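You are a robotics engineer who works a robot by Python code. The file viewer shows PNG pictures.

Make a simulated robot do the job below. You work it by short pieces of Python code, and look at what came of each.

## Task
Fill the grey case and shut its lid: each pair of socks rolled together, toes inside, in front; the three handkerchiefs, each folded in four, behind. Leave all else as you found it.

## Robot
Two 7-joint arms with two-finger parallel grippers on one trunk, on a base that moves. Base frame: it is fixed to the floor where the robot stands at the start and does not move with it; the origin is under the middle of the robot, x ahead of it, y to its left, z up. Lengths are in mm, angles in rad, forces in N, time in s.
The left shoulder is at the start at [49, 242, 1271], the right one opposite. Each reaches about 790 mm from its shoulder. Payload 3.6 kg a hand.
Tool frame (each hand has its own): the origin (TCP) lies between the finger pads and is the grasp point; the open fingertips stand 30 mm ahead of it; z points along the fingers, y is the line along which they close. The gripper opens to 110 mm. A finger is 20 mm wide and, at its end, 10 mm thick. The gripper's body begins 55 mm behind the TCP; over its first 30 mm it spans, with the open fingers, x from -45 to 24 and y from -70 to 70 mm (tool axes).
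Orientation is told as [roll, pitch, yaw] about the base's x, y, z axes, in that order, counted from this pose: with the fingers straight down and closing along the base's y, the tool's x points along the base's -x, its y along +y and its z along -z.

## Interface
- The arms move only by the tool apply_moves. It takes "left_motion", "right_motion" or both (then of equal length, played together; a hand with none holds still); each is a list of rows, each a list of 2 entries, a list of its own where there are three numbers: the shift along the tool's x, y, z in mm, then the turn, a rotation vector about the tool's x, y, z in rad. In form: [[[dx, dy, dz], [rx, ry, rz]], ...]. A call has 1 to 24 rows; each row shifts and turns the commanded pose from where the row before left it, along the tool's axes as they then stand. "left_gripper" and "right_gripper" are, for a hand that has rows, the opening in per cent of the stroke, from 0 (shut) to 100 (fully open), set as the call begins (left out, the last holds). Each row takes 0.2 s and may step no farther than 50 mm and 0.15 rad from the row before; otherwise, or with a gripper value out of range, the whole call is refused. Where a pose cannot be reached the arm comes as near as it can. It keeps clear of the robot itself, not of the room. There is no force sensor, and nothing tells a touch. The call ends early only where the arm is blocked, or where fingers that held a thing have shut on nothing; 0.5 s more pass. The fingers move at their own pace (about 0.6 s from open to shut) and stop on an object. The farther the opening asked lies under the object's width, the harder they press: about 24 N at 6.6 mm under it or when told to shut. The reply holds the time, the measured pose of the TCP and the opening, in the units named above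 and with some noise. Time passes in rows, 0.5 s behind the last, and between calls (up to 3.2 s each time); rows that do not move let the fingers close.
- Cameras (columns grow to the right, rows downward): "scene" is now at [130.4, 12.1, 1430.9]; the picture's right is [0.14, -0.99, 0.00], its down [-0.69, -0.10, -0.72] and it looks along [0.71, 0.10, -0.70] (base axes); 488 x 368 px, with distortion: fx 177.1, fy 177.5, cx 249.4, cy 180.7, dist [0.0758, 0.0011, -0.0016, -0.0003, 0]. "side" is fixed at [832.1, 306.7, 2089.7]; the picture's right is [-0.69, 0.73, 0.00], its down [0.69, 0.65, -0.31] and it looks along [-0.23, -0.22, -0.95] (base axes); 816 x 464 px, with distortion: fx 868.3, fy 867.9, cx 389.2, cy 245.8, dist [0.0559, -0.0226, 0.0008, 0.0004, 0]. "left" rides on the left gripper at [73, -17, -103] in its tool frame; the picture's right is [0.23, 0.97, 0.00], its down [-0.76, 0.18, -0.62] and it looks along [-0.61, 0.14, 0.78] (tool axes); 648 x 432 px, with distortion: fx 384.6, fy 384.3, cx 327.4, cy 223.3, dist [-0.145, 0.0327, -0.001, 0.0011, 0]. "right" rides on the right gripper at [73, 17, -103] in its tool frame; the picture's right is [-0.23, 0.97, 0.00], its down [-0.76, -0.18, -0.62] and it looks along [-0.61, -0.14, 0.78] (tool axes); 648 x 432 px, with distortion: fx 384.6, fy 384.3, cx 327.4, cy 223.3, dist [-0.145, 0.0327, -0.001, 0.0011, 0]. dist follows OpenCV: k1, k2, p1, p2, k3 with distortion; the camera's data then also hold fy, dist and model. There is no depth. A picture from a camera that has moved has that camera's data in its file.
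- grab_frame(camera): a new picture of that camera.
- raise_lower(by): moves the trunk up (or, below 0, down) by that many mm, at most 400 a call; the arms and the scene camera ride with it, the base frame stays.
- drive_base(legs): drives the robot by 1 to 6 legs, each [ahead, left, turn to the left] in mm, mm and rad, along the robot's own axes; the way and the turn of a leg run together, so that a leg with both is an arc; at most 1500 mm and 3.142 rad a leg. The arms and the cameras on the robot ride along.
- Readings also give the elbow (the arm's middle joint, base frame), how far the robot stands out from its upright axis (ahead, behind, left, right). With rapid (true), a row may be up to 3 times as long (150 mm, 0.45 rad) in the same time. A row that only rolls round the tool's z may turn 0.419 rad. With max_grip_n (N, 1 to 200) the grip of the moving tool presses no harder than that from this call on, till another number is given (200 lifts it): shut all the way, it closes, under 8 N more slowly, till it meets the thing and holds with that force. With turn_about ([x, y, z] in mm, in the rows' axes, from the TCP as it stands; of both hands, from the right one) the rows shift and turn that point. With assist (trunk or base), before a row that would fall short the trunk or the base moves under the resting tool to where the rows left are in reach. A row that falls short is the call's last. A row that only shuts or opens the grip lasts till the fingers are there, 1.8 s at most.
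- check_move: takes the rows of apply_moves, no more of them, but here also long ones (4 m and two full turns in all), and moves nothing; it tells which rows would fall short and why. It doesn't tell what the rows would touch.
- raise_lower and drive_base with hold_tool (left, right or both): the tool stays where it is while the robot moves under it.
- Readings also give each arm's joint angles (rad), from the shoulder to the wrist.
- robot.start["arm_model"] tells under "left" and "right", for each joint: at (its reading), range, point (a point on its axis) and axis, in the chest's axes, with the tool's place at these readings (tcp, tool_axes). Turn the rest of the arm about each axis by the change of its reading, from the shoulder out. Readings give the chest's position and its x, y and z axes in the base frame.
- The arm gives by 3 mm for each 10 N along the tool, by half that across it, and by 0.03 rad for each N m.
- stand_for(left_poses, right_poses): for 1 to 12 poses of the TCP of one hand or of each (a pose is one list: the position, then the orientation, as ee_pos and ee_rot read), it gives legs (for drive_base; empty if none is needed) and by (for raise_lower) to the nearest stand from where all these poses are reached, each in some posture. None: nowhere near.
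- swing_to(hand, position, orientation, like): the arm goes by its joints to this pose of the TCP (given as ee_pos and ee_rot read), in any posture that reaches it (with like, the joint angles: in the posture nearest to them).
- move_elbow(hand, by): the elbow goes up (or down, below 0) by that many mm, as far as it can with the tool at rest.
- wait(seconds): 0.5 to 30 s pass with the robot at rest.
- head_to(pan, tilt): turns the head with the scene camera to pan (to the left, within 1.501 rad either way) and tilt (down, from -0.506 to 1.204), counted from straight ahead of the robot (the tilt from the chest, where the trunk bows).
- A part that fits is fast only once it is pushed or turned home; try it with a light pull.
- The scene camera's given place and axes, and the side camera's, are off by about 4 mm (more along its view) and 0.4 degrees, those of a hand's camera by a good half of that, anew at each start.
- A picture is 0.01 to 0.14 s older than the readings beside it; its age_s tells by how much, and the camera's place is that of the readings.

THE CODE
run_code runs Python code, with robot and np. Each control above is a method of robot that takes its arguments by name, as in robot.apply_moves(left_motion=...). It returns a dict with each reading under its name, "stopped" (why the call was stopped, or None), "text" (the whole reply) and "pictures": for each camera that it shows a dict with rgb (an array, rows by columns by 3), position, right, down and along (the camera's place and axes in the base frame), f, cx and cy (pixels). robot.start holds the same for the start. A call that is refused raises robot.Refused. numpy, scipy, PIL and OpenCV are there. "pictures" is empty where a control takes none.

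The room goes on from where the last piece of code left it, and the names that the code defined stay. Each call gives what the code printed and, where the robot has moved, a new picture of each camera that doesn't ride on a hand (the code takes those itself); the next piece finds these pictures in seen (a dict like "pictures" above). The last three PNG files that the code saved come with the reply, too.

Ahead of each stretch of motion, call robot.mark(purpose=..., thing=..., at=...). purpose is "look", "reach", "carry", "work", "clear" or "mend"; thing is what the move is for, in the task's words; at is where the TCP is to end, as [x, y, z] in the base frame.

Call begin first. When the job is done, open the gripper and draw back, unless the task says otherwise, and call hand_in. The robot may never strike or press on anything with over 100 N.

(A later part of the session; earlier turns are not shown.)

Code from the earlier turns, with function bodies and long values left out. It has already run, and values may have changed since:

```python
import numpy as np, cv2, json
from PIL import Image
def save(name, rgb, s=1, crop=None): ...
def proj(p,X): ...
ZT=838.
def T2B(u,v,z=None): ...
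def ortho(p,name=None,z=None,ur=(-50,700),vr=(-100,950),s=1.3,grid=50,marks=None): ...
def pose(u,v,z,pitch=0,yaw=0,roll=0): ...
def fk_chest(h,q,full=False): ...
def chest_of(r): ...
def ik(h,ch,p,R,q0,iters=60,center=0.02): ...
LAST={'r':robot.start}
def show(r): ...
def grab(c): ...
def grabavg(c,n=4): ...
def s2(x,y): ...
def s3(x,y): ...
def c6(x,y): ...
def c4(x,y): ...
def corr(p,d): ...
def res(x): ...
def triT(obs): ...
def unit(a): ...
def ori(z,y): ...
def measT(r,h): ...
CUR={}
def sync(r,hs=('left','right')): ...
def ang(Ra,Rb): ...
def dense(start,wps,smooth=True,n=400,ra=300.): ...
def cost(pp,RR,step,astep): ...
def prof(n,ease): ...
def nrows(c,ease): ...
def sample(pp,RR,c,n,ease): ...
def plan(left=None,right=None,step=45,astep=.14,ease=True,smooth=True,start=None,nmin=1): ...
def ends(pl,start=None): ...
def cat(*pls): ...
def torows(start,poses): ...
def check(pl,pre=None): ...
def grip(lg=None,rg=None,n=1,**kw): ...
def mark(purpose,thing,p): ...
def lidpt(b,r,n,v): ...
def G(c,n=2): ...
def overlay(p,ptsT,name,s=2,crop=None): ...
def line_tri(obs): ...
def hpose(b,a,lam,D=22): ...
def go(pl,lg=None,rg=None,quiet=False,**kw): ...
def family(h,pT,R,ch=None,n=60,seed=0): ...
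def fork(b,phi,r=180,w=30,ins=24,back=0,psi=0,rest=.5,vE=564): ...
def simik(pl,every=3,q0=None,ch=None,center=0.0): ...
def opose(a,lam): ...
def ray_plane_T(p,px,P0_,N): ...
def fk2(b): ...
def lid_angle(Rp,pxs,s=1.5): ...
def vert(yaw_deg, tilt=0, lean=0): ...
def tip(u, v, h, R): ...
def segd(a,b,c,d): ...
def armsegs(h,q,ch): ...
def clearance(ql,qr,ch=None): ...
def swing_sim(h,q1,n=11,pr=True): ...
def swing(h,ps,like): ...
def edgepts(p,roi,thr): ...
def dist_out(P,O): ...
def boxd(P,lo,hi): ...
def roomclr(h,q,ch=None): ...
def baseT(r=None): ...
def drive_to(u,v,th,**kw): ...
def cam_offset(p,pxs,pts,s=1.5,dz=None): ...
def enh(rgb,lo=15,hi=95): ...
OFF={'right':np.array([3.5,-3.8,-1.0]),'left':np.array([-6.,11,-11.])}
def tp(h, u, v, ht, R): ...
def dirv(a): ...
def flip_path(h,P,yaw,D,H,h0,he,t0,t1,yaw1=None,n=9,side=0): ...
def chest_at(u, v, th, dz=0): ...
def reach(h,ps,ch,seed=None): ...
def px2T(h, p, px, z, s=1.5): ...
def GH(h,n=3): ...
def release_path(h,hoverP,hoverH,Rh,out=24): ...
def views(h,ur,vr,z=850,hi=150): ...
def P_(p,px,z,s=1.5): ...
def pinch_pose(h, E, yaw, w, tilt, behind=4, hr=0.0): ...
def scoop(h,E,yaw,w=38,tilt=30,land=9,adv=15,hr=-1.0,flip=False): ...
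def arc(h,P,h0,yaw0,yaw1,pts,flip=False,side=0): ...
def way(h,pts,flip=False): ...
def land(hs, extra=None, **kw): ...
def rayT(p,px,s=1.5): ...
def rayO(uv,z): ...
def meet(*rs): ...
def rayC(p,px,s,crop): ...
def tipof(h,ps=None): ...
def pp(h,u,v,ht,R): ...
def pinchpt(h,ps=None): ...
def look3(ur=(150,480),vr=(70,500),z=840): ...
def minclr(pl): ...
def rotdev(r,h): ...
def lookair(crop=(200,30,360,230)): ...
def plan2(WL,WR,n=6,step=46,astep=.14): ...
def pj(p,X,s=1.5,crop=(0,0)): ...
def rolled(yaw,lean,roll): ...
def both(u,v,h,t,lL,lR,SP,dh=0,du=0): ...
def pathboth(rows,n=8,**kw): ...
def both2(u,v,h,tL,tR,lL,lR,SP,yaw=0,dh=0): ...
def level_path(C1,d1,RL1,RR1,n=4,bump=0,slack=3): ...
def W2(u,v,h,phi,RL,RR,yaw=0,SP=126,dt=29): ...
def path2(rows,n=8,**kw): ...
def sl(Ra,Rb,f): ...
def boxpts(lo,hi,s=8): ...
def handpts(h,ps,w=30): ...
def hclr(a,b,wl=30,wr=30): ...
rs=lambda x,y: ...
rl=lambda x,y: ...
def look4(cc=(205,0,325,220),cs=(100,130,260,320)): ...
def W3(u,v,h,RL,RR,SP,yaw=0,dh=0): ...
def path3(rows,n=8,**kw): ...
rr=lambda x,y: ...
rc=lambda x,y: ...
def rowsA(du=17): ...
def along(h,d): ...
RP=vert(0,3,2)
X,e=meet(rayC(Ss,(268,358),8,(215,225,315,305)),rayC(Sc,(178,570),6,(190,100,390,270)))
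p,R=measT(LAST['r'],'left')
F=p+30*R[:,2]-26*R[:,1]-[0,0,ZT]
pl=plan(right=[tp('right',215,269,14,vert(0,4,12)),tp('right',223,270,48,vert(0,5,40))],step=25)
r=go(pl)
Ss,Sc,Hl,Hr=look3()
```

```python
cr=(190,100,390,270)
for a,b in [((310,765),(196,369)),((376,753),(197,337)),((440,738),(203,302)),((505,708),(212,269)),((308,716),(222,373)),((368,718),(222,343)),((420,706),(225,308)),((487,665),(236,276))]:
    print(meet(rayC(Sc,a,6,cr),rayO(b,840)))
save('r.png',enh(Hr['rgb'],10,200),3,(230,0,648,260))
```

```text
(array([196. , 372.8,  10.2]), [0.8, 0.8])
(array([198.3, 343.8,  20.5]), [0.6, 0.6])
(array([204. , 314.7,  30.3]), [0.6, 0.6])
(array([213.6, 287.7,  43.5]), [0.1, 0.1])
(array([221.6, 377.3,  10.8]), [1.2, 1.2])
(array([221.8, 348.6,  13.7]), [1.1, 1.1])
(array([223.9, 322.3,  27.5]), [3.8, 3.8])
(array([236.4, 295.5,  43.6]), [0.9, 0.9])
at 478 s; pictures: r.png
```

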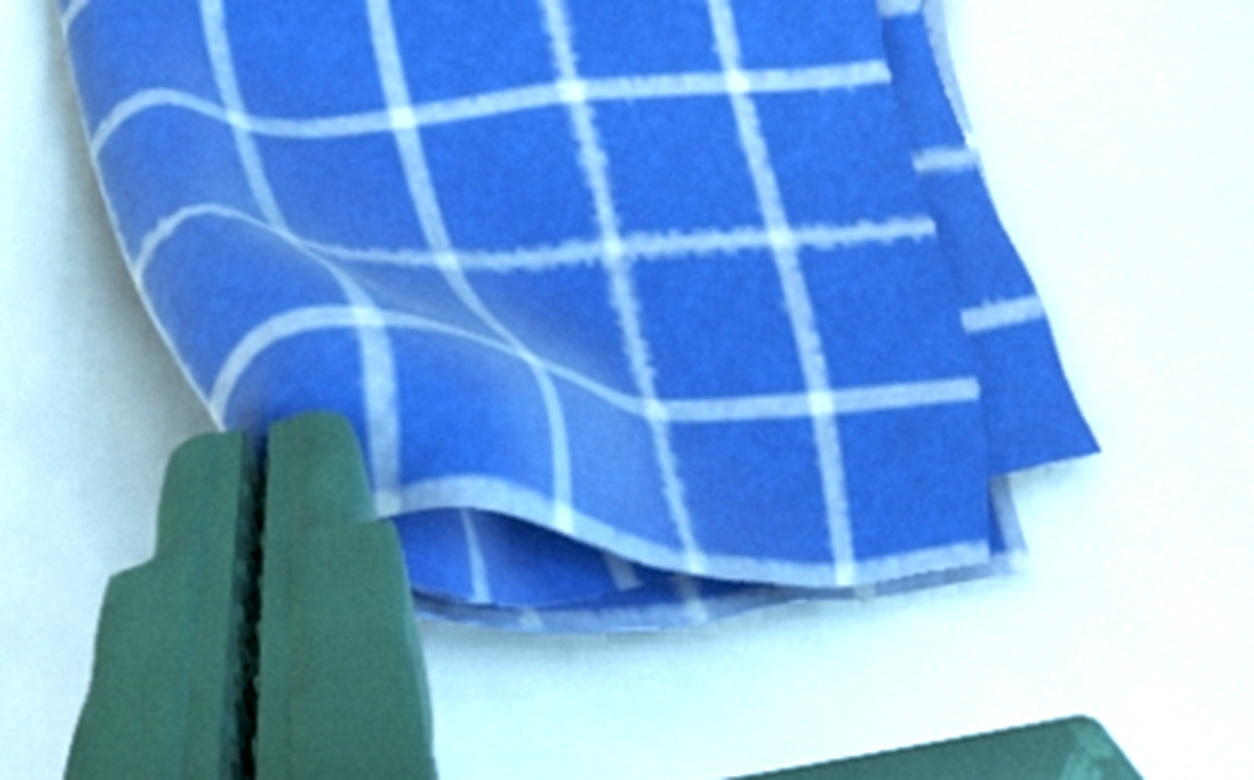

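```python
mark('reach','blue handkerchief (folded): all four layers',[225,332,ZT+22])
pl=plan(left=[tp('left',192,385,86,vert(180,-34,15)),tp('left',184,334,70,vert(180,-42,12))],right=[tp('right',230,272,66,vert(0,5,46))],step=35)
check(pl);print([hclr(a,b,42,4)[0] for a,b in zip(pl['left'],pl['right'])])
simik({'left':pl['left']},2)
for t in (-35,-42,-50):
    g=tp('left',226,332,22,vert(180,t,14));print(t,hclr(g,pl['right'][-1],42,4),handpts('left',g,40)[:,2].min()-ZT, (g[0]-190*g[1][:,2]).round())
```

```text
check: every row is in reach
[np.float64(102.5), np.float64(89.5), np.float64(84.6), np.float64(63.2), np.float64(50.9)]
l 0 [188. 421. 960.] [ 1.87  0.87 -1.64  2.44 -2.46  1.47 -0.38] err 0.0 0.0 elb [  81.  765. 1134.]
l 2 [172. 368. 958.] [ 1.92  0.58 -1.74  2.48 -2.78  1.7  -0.15] err 0.0 0.0 elb [ 130.  693. 1148.]
l 4 [164. 331. 942.] [ 2.12  0.28 -2.    2.44 -2.84  1.67  0.2 ] err 1.5 0.01 elb [ 148.  607. 1208.]
-35 (np.float64(36.2), array([151., 264., 138.])) 2.810998756081176 [ 104.  376. 1047.]
-42 (np.float64(36.4), array([149., 264., 139.])) 0.12825176038847985 [  83.  376. 1031.]
-50 (np.float64(37.5), array([144., 264., 139.])) -2.5363772636028443 [  62.  376. 1009.]
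at 478 s; pictures: scene, side
```

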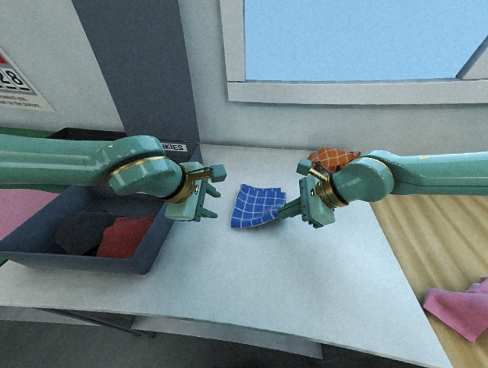

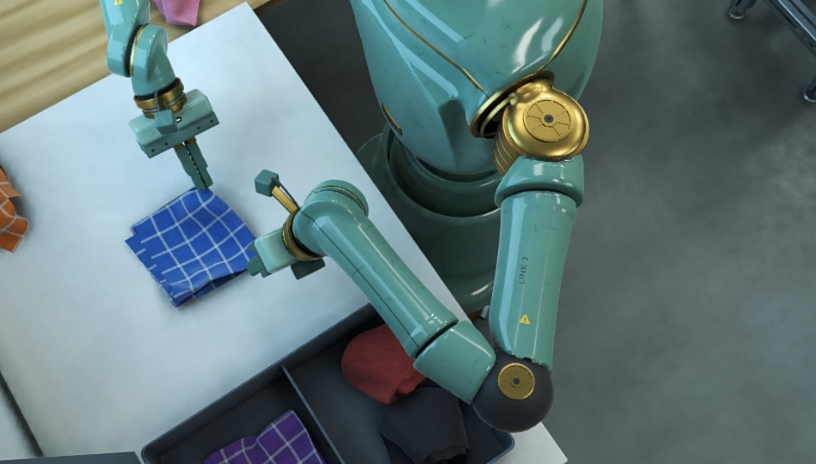

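```python
pl=plan(left=[tp('left',196,388,86,vert(180,-32,17)),tp('left',188,340,72,vert(180,-37,16))],right=[tp('right',230,272,66,vert(0,5,46))],step=35)
t=check(pl);print([hclr(a,b,42,4)[0] for a,b in zip(pl['left'],pl['right'])])
simik({'left':pl['left']+[tp('left',205,336,48,vert(180,-37,16)),tp('left',226,332,22,vert(180,-37,16))]},2)
if 'every row' in t:
    r=go(pl)
    Ss,Sc,Hl,Hr=look3()
    save('l.png',enh(Hl['rgb'],10,200),2)
```

```text
check: every row is in reach
[np.float64(100.7), np.float64(86.1), np.float64(71.2), np.float64(55.4)]
l 0 [188. 417. 960.] [ 1.87  0.86 -1.64  2.44 -2.47  1.47 -0.37] err 0.0 0.0 elb [  83.  763. 1133.]
l 2 [173. 354. 952.] [ 1.88  0.56 -1.73  2.45 -2.78  1.66 -0.14] err 0.0 0.0 elb [ 135.  686. 1140.]
l 4 [188. 335. 921.] [ 1.92  0.45 -1.9   2.36 -2.84  1.55  0.  ] err 2.3 0.01 elb [ 146.  657. 1148.]
l 5 [209. 331. 895.] [ 1.94  0.42 -2.    2.27 -2.84  1.41  0.09] err 3.3 0.02 elb [ 149.  647. 1150.]
t=479.4 stopped=None
l: T[171.7 338.9 944.7] z[ 0.58 -0.27 -0.77] y[-0.8 -0.  -0.6] open 41.9 q[ 1.87  0.48 -1.75  2.43 -2.86  1.71 -0.11] elb[ 144.1  665.2 1136.1]
r: T[223.1 253.5 926.2] z[ 0.06  0.72 -0.69] y[1.   0.   0.09] open 1.7 q[ 1.95  0.74 -1.97  1.99 -1.3   0.59 -0.86] elb[  85.6 -128.5 1146. ]
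at 480 s; pictures: scene, side, c.png, h.png, l.png
```

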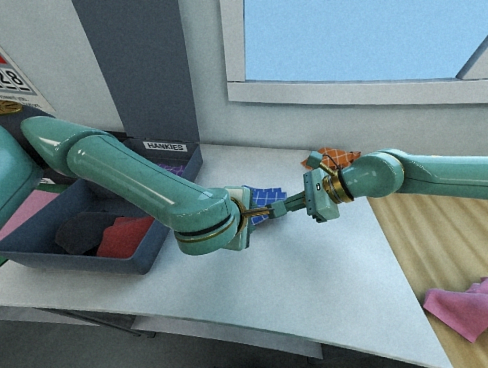

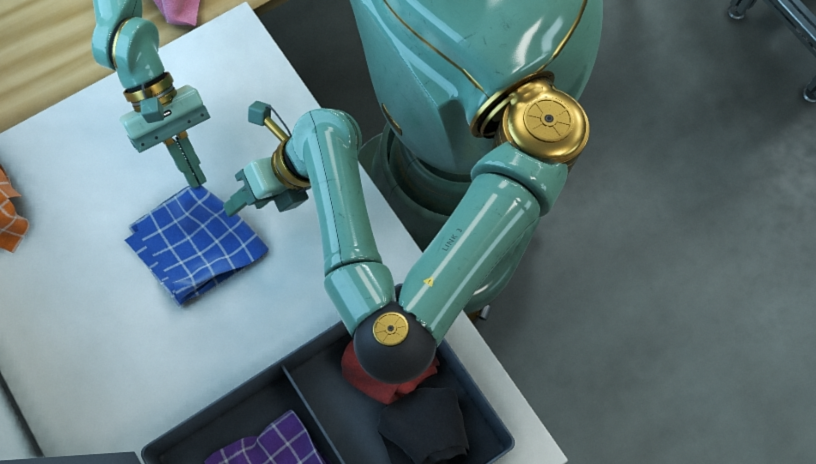

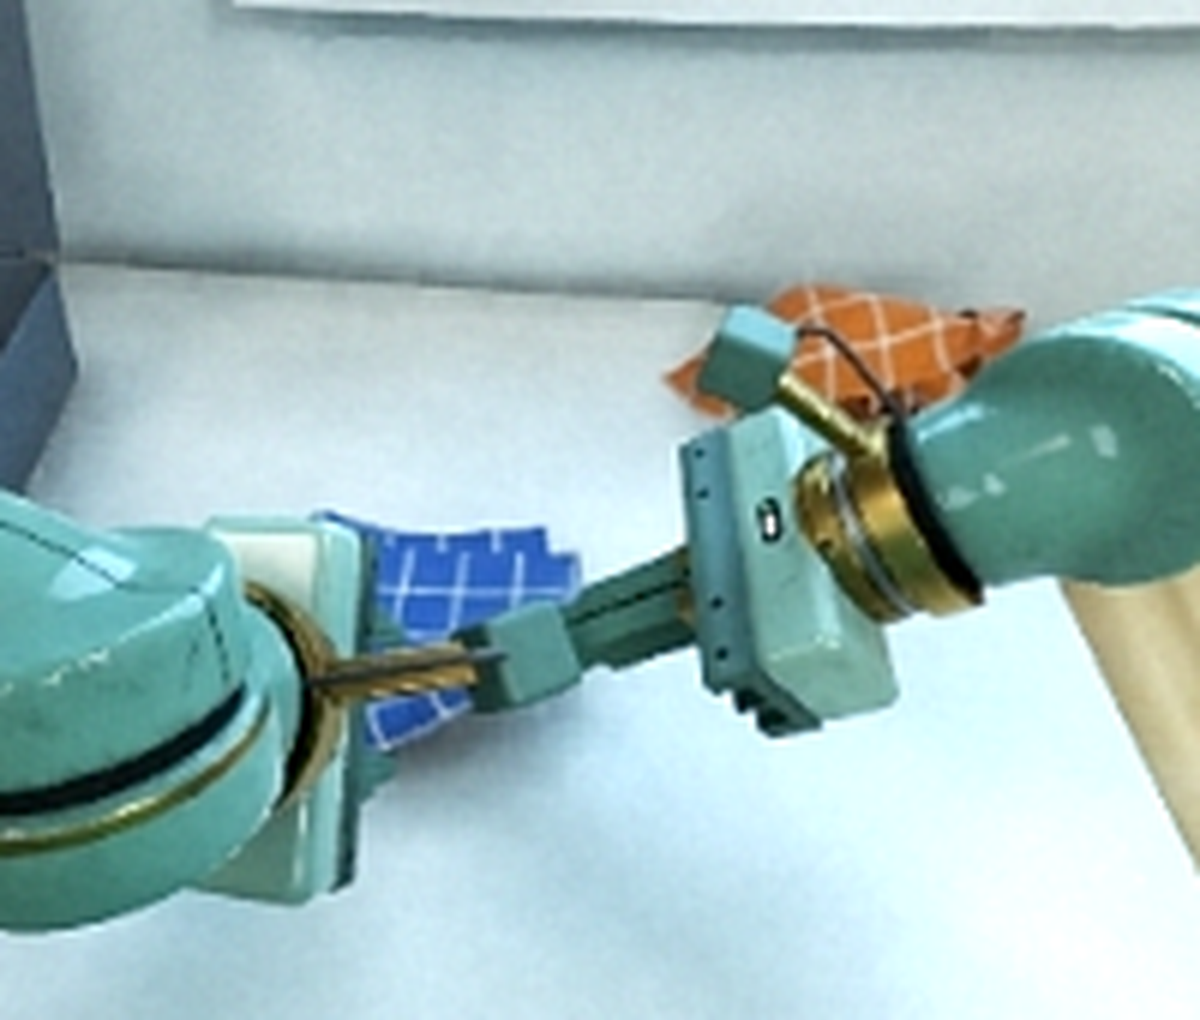

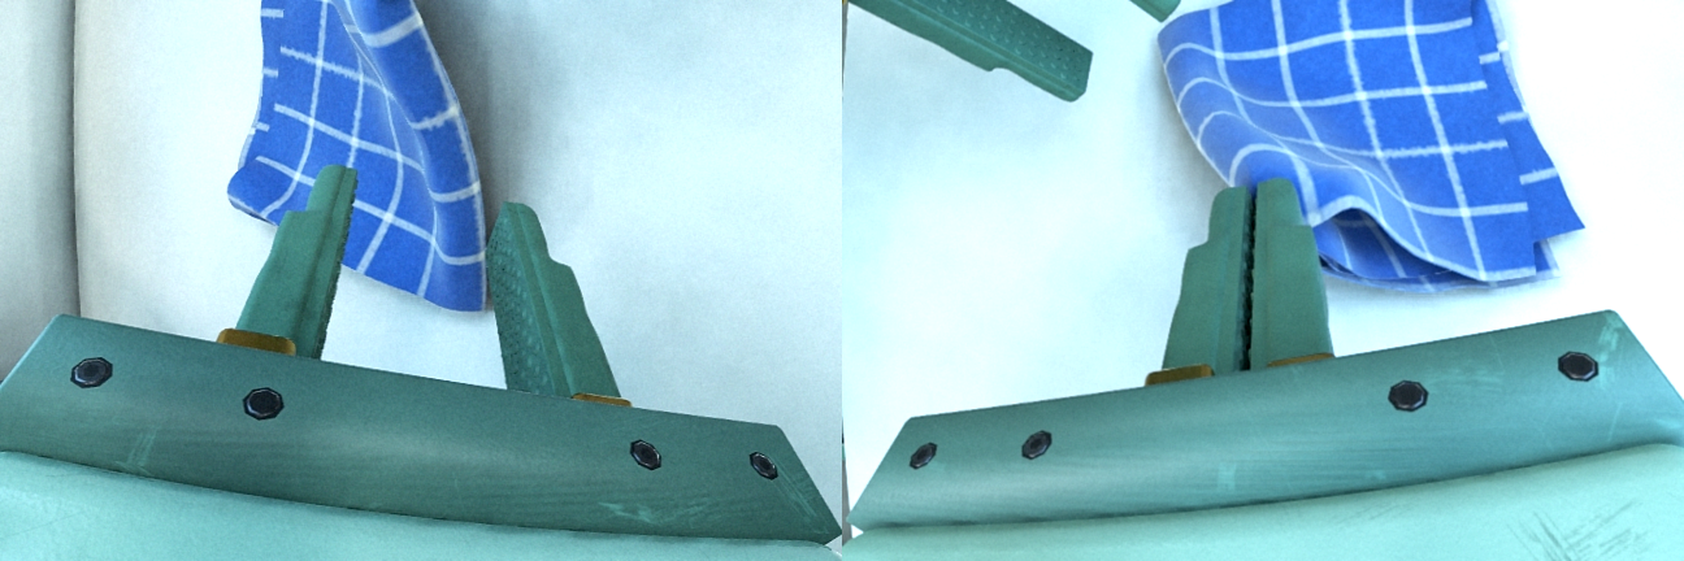

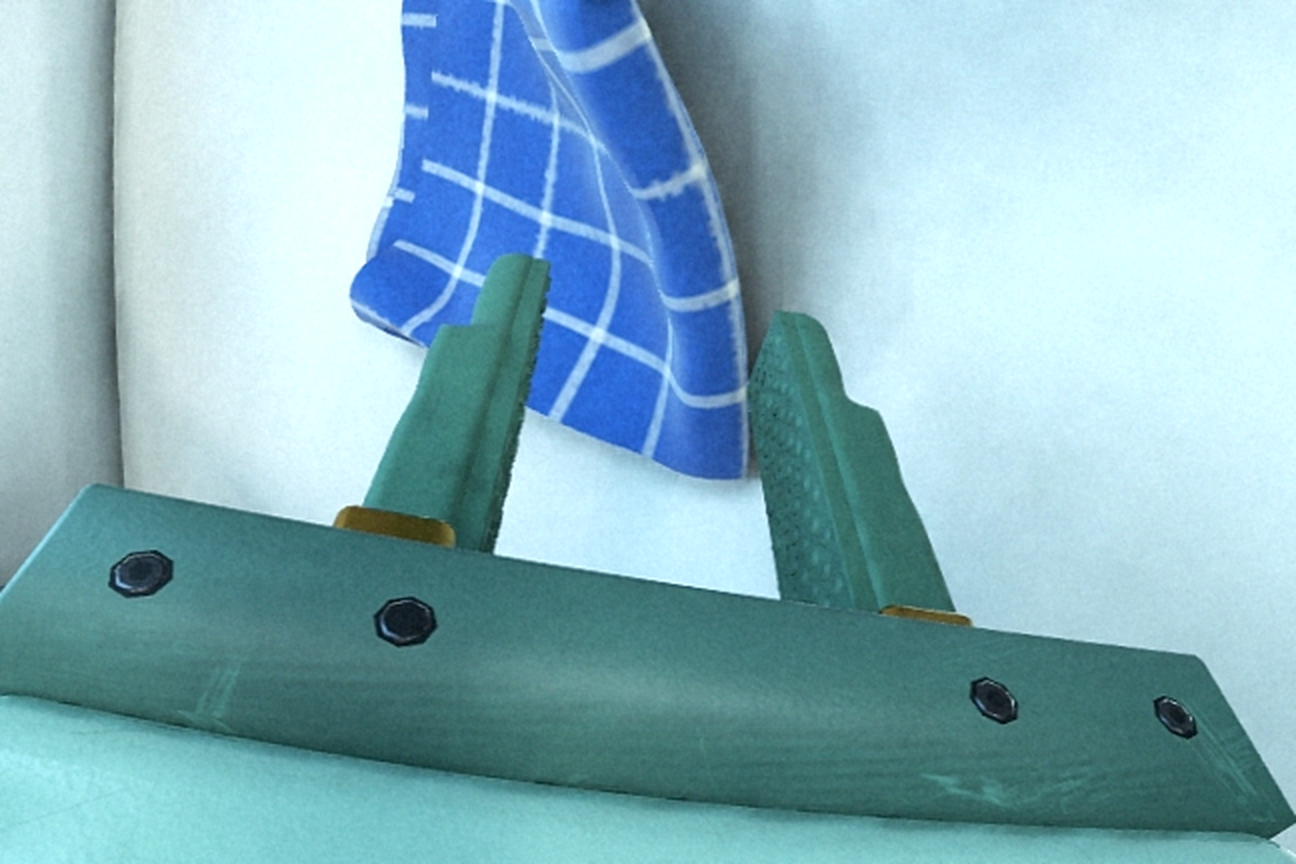

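```python
Se=dict(Ss);Se['rgb']=enh(Ss['rgb'],10,190);ortho(Se,'o.png',z=840,ur=(170,380),vr=(220,430),s=5,grid=10)
```

```text
at 480 s; pictures: o.png
```

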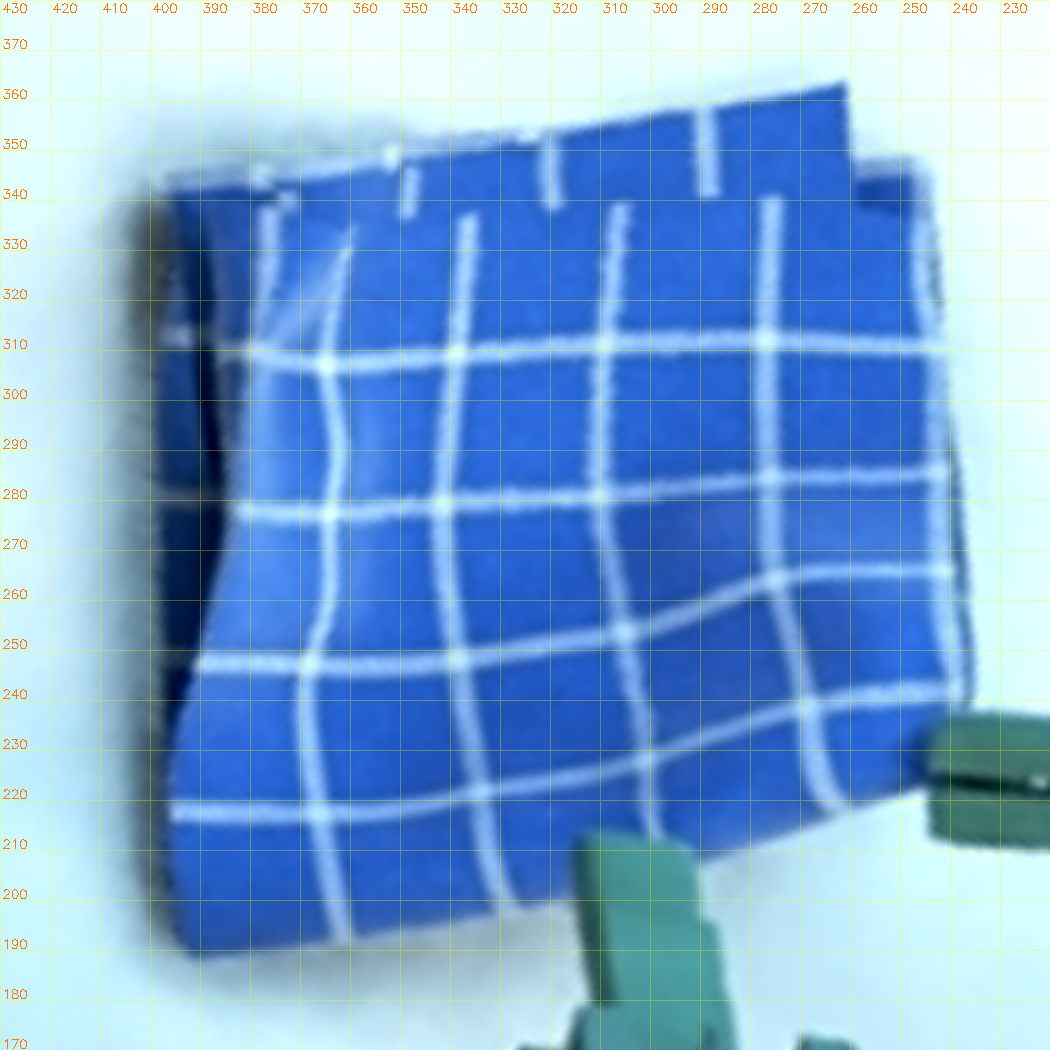

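```python
def rL(px,s=2):
    o,d=rayT(Hl,px,s);return o+OFF['left'],d
def rR(px,s=1.3,off=842):
    o,d=rayT(Hr,(px[0]-off,px[1]),s);return o+OFF['right'],d
for n,a,b in [('spine L',(745,477),(188.5,392)),('sp1',(745,394),(192,361)),('sp2',(735,290),(198,329)),('sp3',(700,172),(207,297)),('sp4',(645,32),(217,263)),
   ('l1-1',(668,368),(217,366)),('l1-2',(652,262),(222,334)),('l2-1',(600,335),(247,368)),('l2-2',(617,240),(248,338)),('l3-2',(548,217),(279,341)),('l4-2',(480,188),(310,338))]:
    print(n,meet(rL(a),rayO(b,840)))
X,e=meet(rayO((213,303),840),rR((1172,12)));p,R=measT(LAST['r'],'left');F=p+30*R[:,2]-26*R[:,1]-[0,0,ZT];print(X,e,F.round(1))
print('near finger tip by right cam', rR((1085,75)), (p+30*R[:,2]+26*R[:,1]-[0,0,ZT]).round(1))
```

```text
spine L (array([186.2, 393.5,   2.2]), [2.7, 2.7])
sp1 (array([189.5, 367.4,  12.5]), [3.8, 3.8])
sp2 (array([195.7, 340.5,  21.8]), [4.7, 4.7])
sp3 (array([205.6, 315. ,  33.4]), [5.0, 5.0])
sp4 (array([216.9, 289.2,  47.8]), [5.0, 5.0])
l1-1 (array([214.9, 370.3,   7.7]), [3.1, 3.1])
l1-2 (array([220.9, 342.3,  17.3]), [2.5, 2.5])
l2-1 (array([244.6, 370.4,   0.7]), [3.6, 3.6])
l2-2 (array([245.6, 341. ,   0.7]), [4.0, 4.0])
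l3-2 (array([277.1, 341.6,  -5.1]), [3.7, 3.7])
l4-2 (array([308.5, 338.7,  -5.1]), [3.7, 3.7])
[214.2 335.5  78.9] [1.8, 1.8] [209.8 330.7  99.3]
near finger tip by right cam (array([ 235.58715886,  222.91984904, 1050.7       ]), array([-0.30671186,  0.55788249, -0.77116468])) [168.3 330.6  68. ]
at 480 s; pictures: none, as the robot has not moved
```

```python
from PIL import ImageDraw
def fcorn(h,off=None,w=42,r=None):
    p,R=measT(r or LAST['r'],h);off=OFF[h] if off is None else off
    return {(sy,sx,o):p+off+R@np.array([sx*10,sy*(w/2+o*10),30]) for sy in(-1,1) for sx in(-1,1) for o in(0,1)}
def over(pic,pts,name,s,crop,shift=np.zeros(3)):
    im=Image.fromarray(enh(pic['rgb'],10,200)).crop(crop);im=im.resize((im.width*s,im.height*s),Image.LANCZOS);d=ImageDraw.Draw(im)
    for k,X in pts.items():
        x,y=(proj(pic,T2B(*(X-shift)))[0]+.5-crop[:2])*s
        d.ellipse([x-3,y-3,x+3,y+3],fill='red' if k[2]==0 else 'yellow')
    im.save(name)
F=fcorn('left')
over(Hr,F,'r.png',5,np.array((60,0,320,130)).tolist(),OFF['right'])
over(Ss,F,'s.png',9,(195,150,305,240))
```

```text
at 480 s; pictures: r.png, s.png
```

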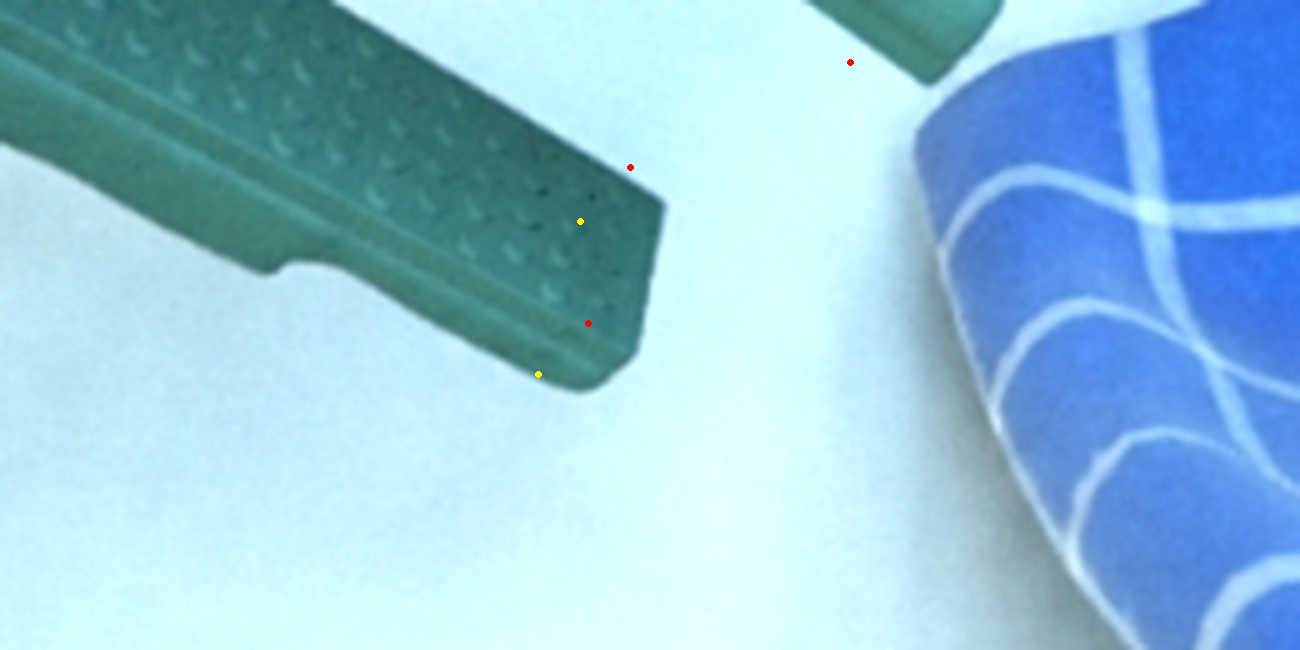

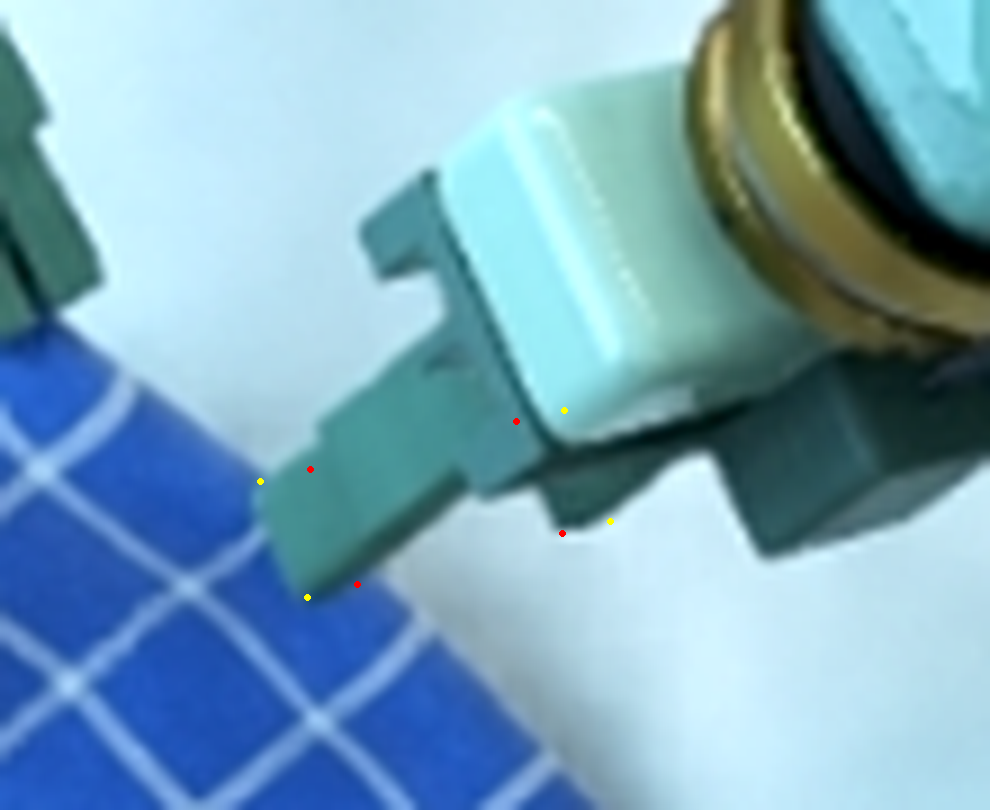

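```python
RG=vert(180,-35,16)
pl=plan(left=[tp('left',207,334,47,vert(180,-36,16)),tp('left',227,330,21.5,RG)],step=22)
t=check(pl);print([hclr(a,CUR['right'],42,4)[0] for a in pl['left']])
if 'every row' in t:
    r=go(pl,lg=40)
    Hl=GH('left',1);save('l0.png',enh(Hl['rgb'],10,200),1.5)
    Hr=GH('right',1);save('r0.png',enh(Hr['rgb'],10,200),1.5)
```

```text
check: every row is in reach
[np.float64(49.5), np.float64(45.8), np.float64(42.9), np.float64(39.2)]
t=481.0 stopped=None
l: T[211.  329.9 894. ] z[ 0.56 -0.27 -0.78] y[-0.82 -0.   -0.58] open 38.9 q[ 1.79  0.46 -1.85  2.25 -2.87  1.51 -0.09] elb[ 147.3  659.9 1111.9]
r: T[223.  253.9 926.1] z[ 0.06  0.72 -0.69] y[ 1.   -0.    0.09] open 1.7 q[ 1.95  0.74 -1.97  1.99 -1.3   0.59 -0.85] elb[  85.6 -128.5 1146. ]
at 481 s; pictures: scene, side, l0.png, r0.png
```

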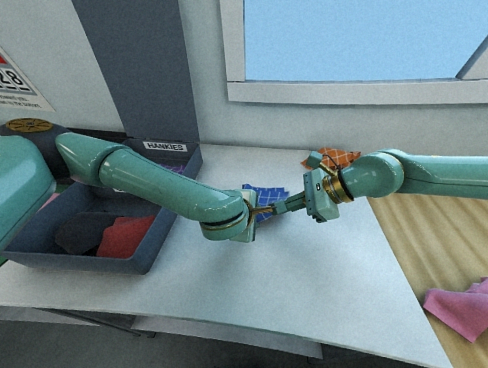

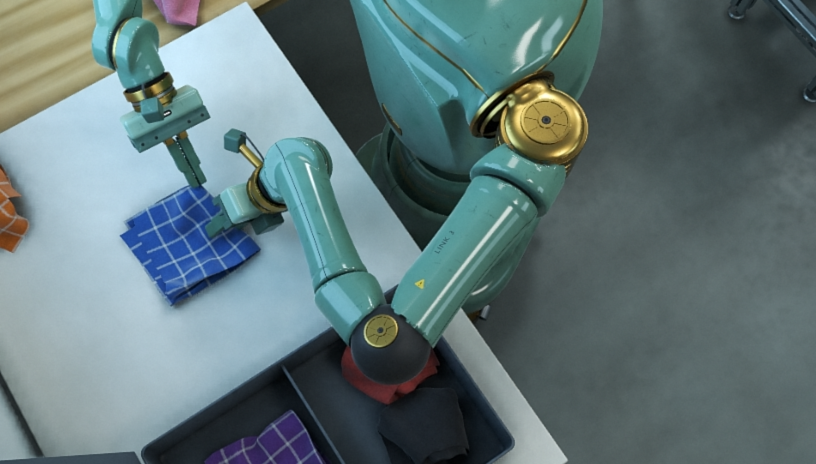

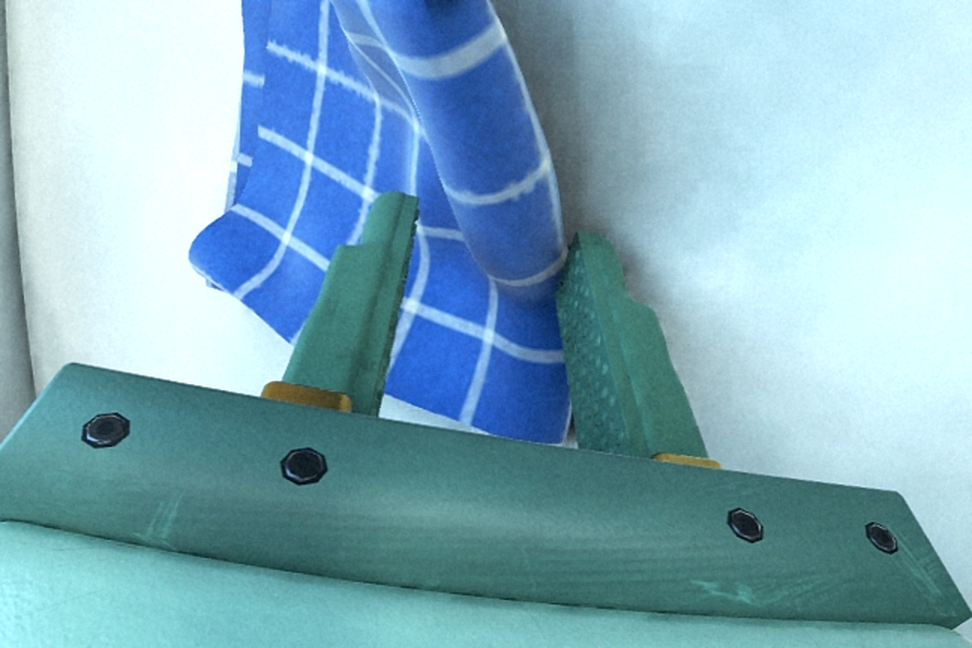

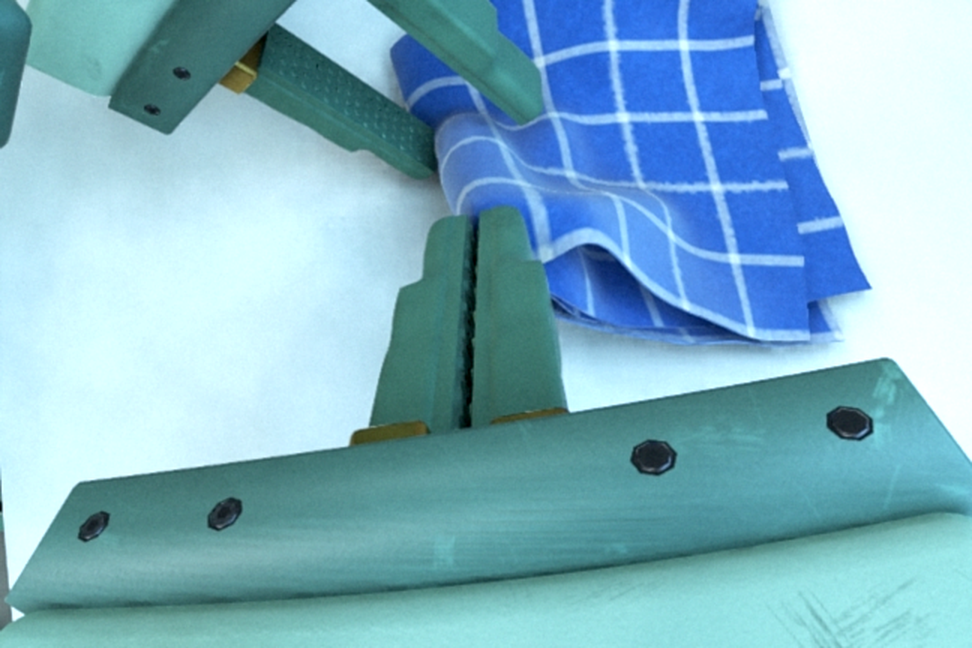

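```python
mark('work','blue handkerchief (folded): draw the spine onto the left finger',[214,274,ZT+76])
pl=plan(left=[tp('left',224,325,20,vert(182,-35,16))],right=[tp('right',224,273,77,vert(0,5,48)),tp('right',213,274,78,vert(0,5,48))],step=10)
t=check(pl);print([hclr(a,b,42,4)[0] for a,b in zip(pl['left'],pl['right'])])
if 'every row' in t and min(hclr(a,b,42,4)[0] for a,b in zip(pl['left'],pl['right']))>18:
    r=go(pl)
    Hl=GH('left',1);save('l0.png',enh(Hl['rgb'],10,200),1.5)
    Hr=GH('right',1);save('r0.png',enh(Hr['rgb'],10,200),2.5,(130,0,648,260))
    Ss=G('side',3);Se=dict(Ss);Se['rgb']=enh(Ss['rgb'],10,190);ortho(Se,'o.png',z=840,ur=(170,380),vr=(220,430),s=4,grid=10)
```

```text
check: every row is in reach
[np.float64(38.0), np.float64(36.7), np.float64(33.9), np.float64(32.4)]
t=482.2 stopped=None
l: T[207.8 323.9 893.3] z[ 0.56 -0.26 -0.79] y[-0.82 -0.03 -0.58] open 38.9 q[ 1.84  0.42 -1.9   2.24 -2.86  1.51 -0.  ] elb[ 151.5  646.5 1125. ]
r: T[206.2 255.3 937.2] z[ 0.06  0.74 -0.66] y[ 1.   -0.    0.09] open 1.7 q[ 1.97  0.78 -1.97  2.06 -1.31  0.55 -0.79] elb[  77.4 -136.9 1150. ]
at 482 s; pictures: scene, side, l0.png, r0.png, o.png
```

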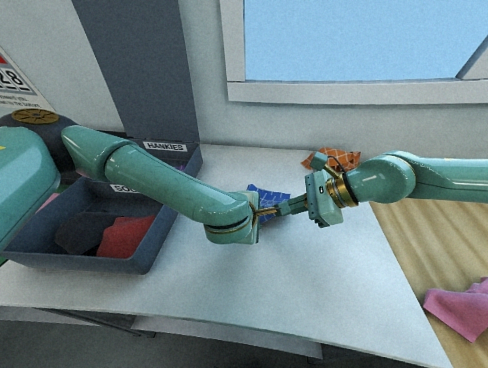

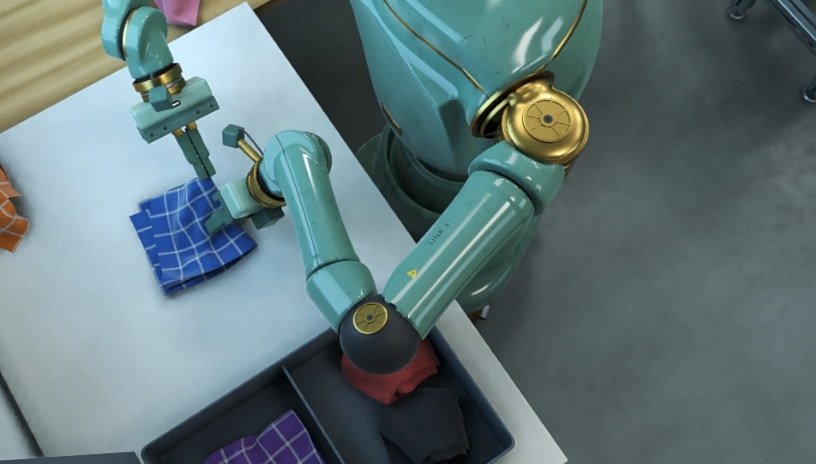

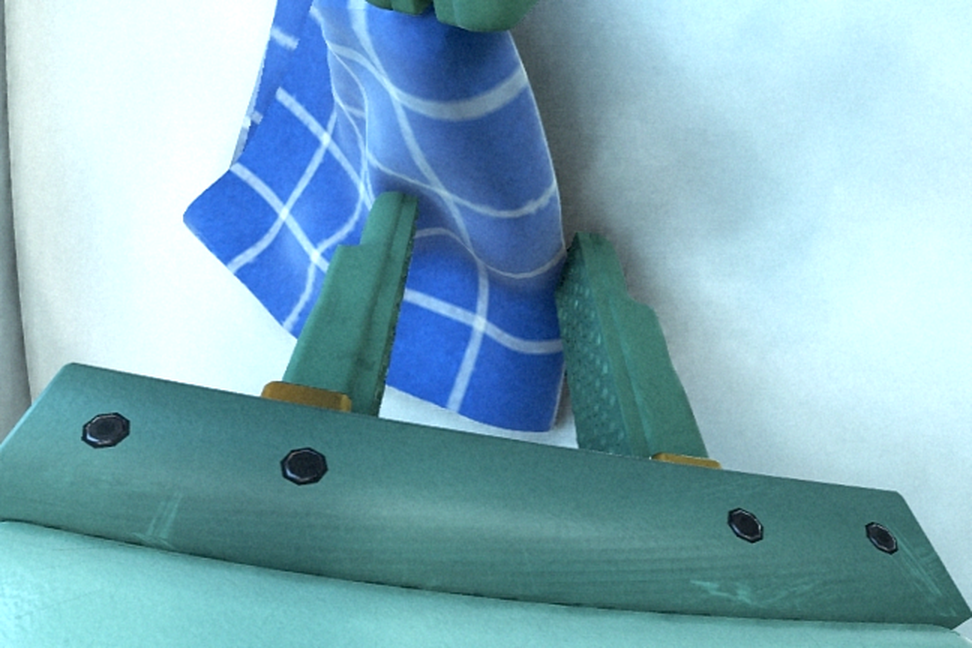

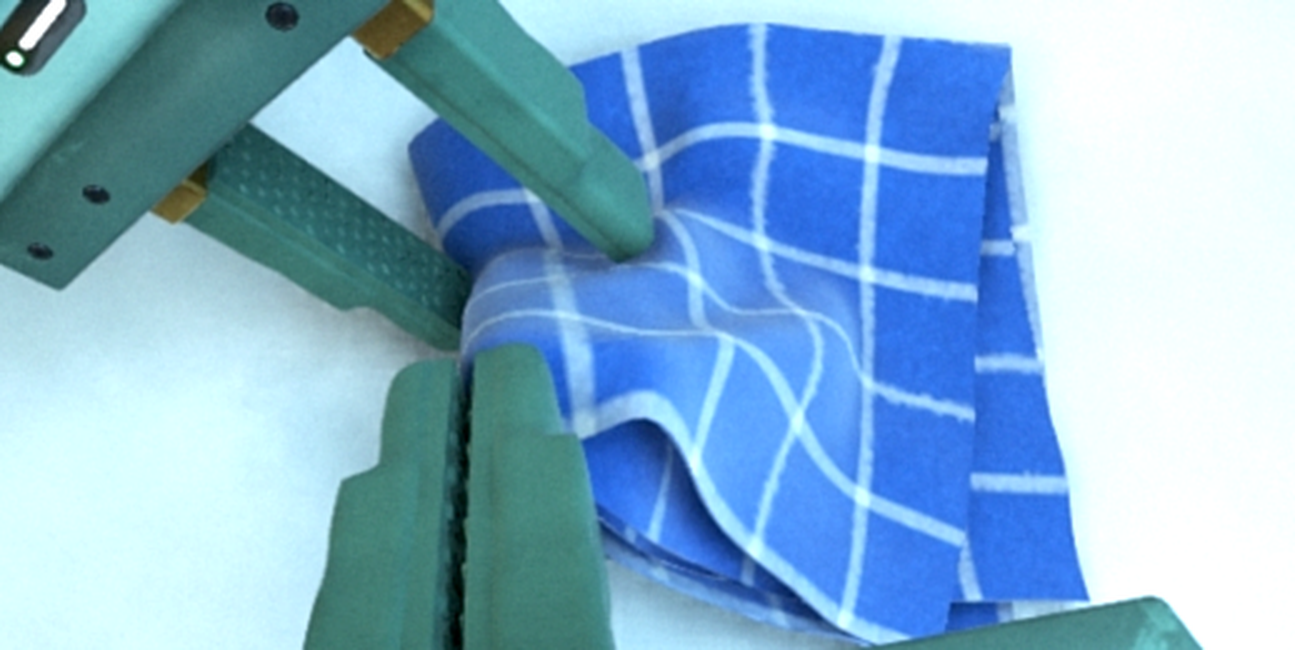

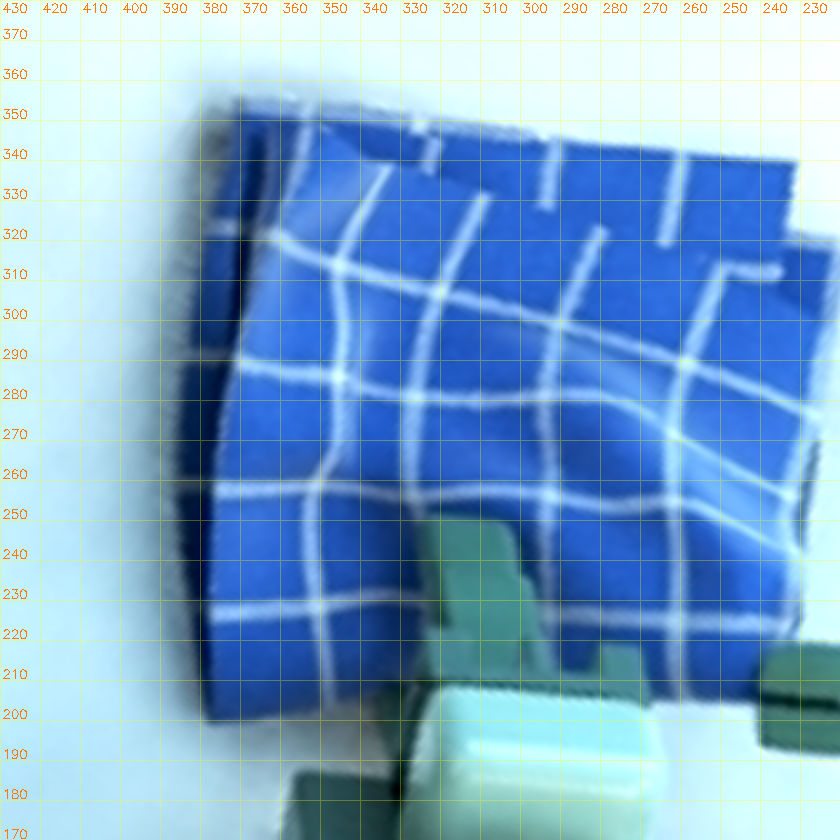

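```python
p,R=measT(LAST['r'],'left');F=fcorn('left',w=39)
for k,X in F.items():print(k,(X-[0,0,ZT]).round(1))
for n,a,b in [('end',(553,430),(200,378)),('sp1',(560,347),(203,348)),('sp2',(563,250),(207,324)),('sp3',(555,188),(205,293)),('sp4',(522,75),(205,260)),
   ('l1-1',(480,325),(228,351)),('l1-2',(478,258),(231,326)),('l1-3',(443,193),(226,293)),('l1-4',(392,92),(224,261)),('l4-2',(285,213),(307,320)),('l4-3',(328,140),(299,290))]:
    print(n,meet(rL(a,1.5),rayO(b,840)))
print(rL((563,250),1.5))
```

```text
(-1, -1, 0) [241.9 335.4  28.7]
(-1, -1, 1) [250.  335.7  34.4]
(-1, 1, 0) [239.4 316.   33.2]
(-1, 1, 1) [247.5 316.3  39. ]
(1, -1, 0) [210.  334.2   6.2]
(1, -1, 1) [201.8 333.9   0.5]
(1, 1, 0) [207.5 314.9  10.8]
(1, 1, 1) [199.3 314.6   5. ]
end (array([197.3, 378.1,  -0.4]), [2.8, 2.8])
sp1 (array([200.7, 351.1,   6.5]), [2.8, 2.8])
sp2 (array([206. , 327.3,   7.7]), [1.5, 1.5])
sp3 (array([203.6, 309. ,  32.5]), [3.8, 3.8])
sp4 (array([204.7, 289.4,  55.3]), [5.2, 5.2])
l1-1 (array([225.3, 354.8,   6.3]), [3.5, 3.5])
l1-2 (array([227.8, 334. ,  13.7]), [4.6, 4.6])
l1-3 (array([223.8, 314.6,  41.9]), [5.2, 5.2])
l1-4 (array([223. , 295.8,  64.1]), [6.3, 6.3])
l4-2 (array([299.9, 337.5,  19.9]), [11.3, 11.3])
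l4-3 (array([291.4, 309.8,  16.6]), [14.1, 14.1])
(array([154.39670486, 297.73485219, 976.        ]), array([ 0.35168304,  0.21201071, -0.91179521]))
at 482 s; pictures: none, as the robot has not moved
```

```python
mark('mend','blue handkerchief (folded): get the finger under the spine',[206,326,ZT+30])
RG=vert(180,-35,16)
pl=plan(left=[tp('left',215,326,29,RG),tp('left',205,327,31,RG)],step=12)
t=check(pl);print([hclr(a,CUR['right'],58,4)[0] for a in pl['left']])
if 'every row' in t:
    r=go(pl,lg=58)
    Hl=GH('left',1);save('l0.png',enh(Hl['rgb'],10,200),1.5)
    Hr=GH('right',1);save('r0.png',enh(Hr['rgb'],10,200),2.5,(130,0,648,260))
    Ss=G('side',3);Se=dict(Ss);Se['rgb']=enh(Ss['rgb'],10,190);ortho(Se,'o.png',z=840,ur=(170,380),vr=(220,430),s=4,grid=10)
```

```text
check: every row is in reach
[np.float64(35.2), np.float64(37.3)]
t=483.0 stopped=None
l: T[189.  326.6 904.1] z[ 0.55 -0.28 -0.79] y[-0.82  0.   -0.58] open 57.8 q[ 1.87  0.43 -1.89  2.32 -2.85  1.54 -0.  ] elb[ 149.6  650.2 1132.8]
r: T[206.2 255.2 937.2] z[ 0.06  0.74 -0.66] y[ 1.   -0.    0.09] open 1.7 q[ 1.97  0.78 -1.97  2.06 -1.31  0.55 -0.79] elb[  77.4 -136.9 1150. ]
at 483 s; pictures: scene, side, l0.png, r0.png, o.png
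```

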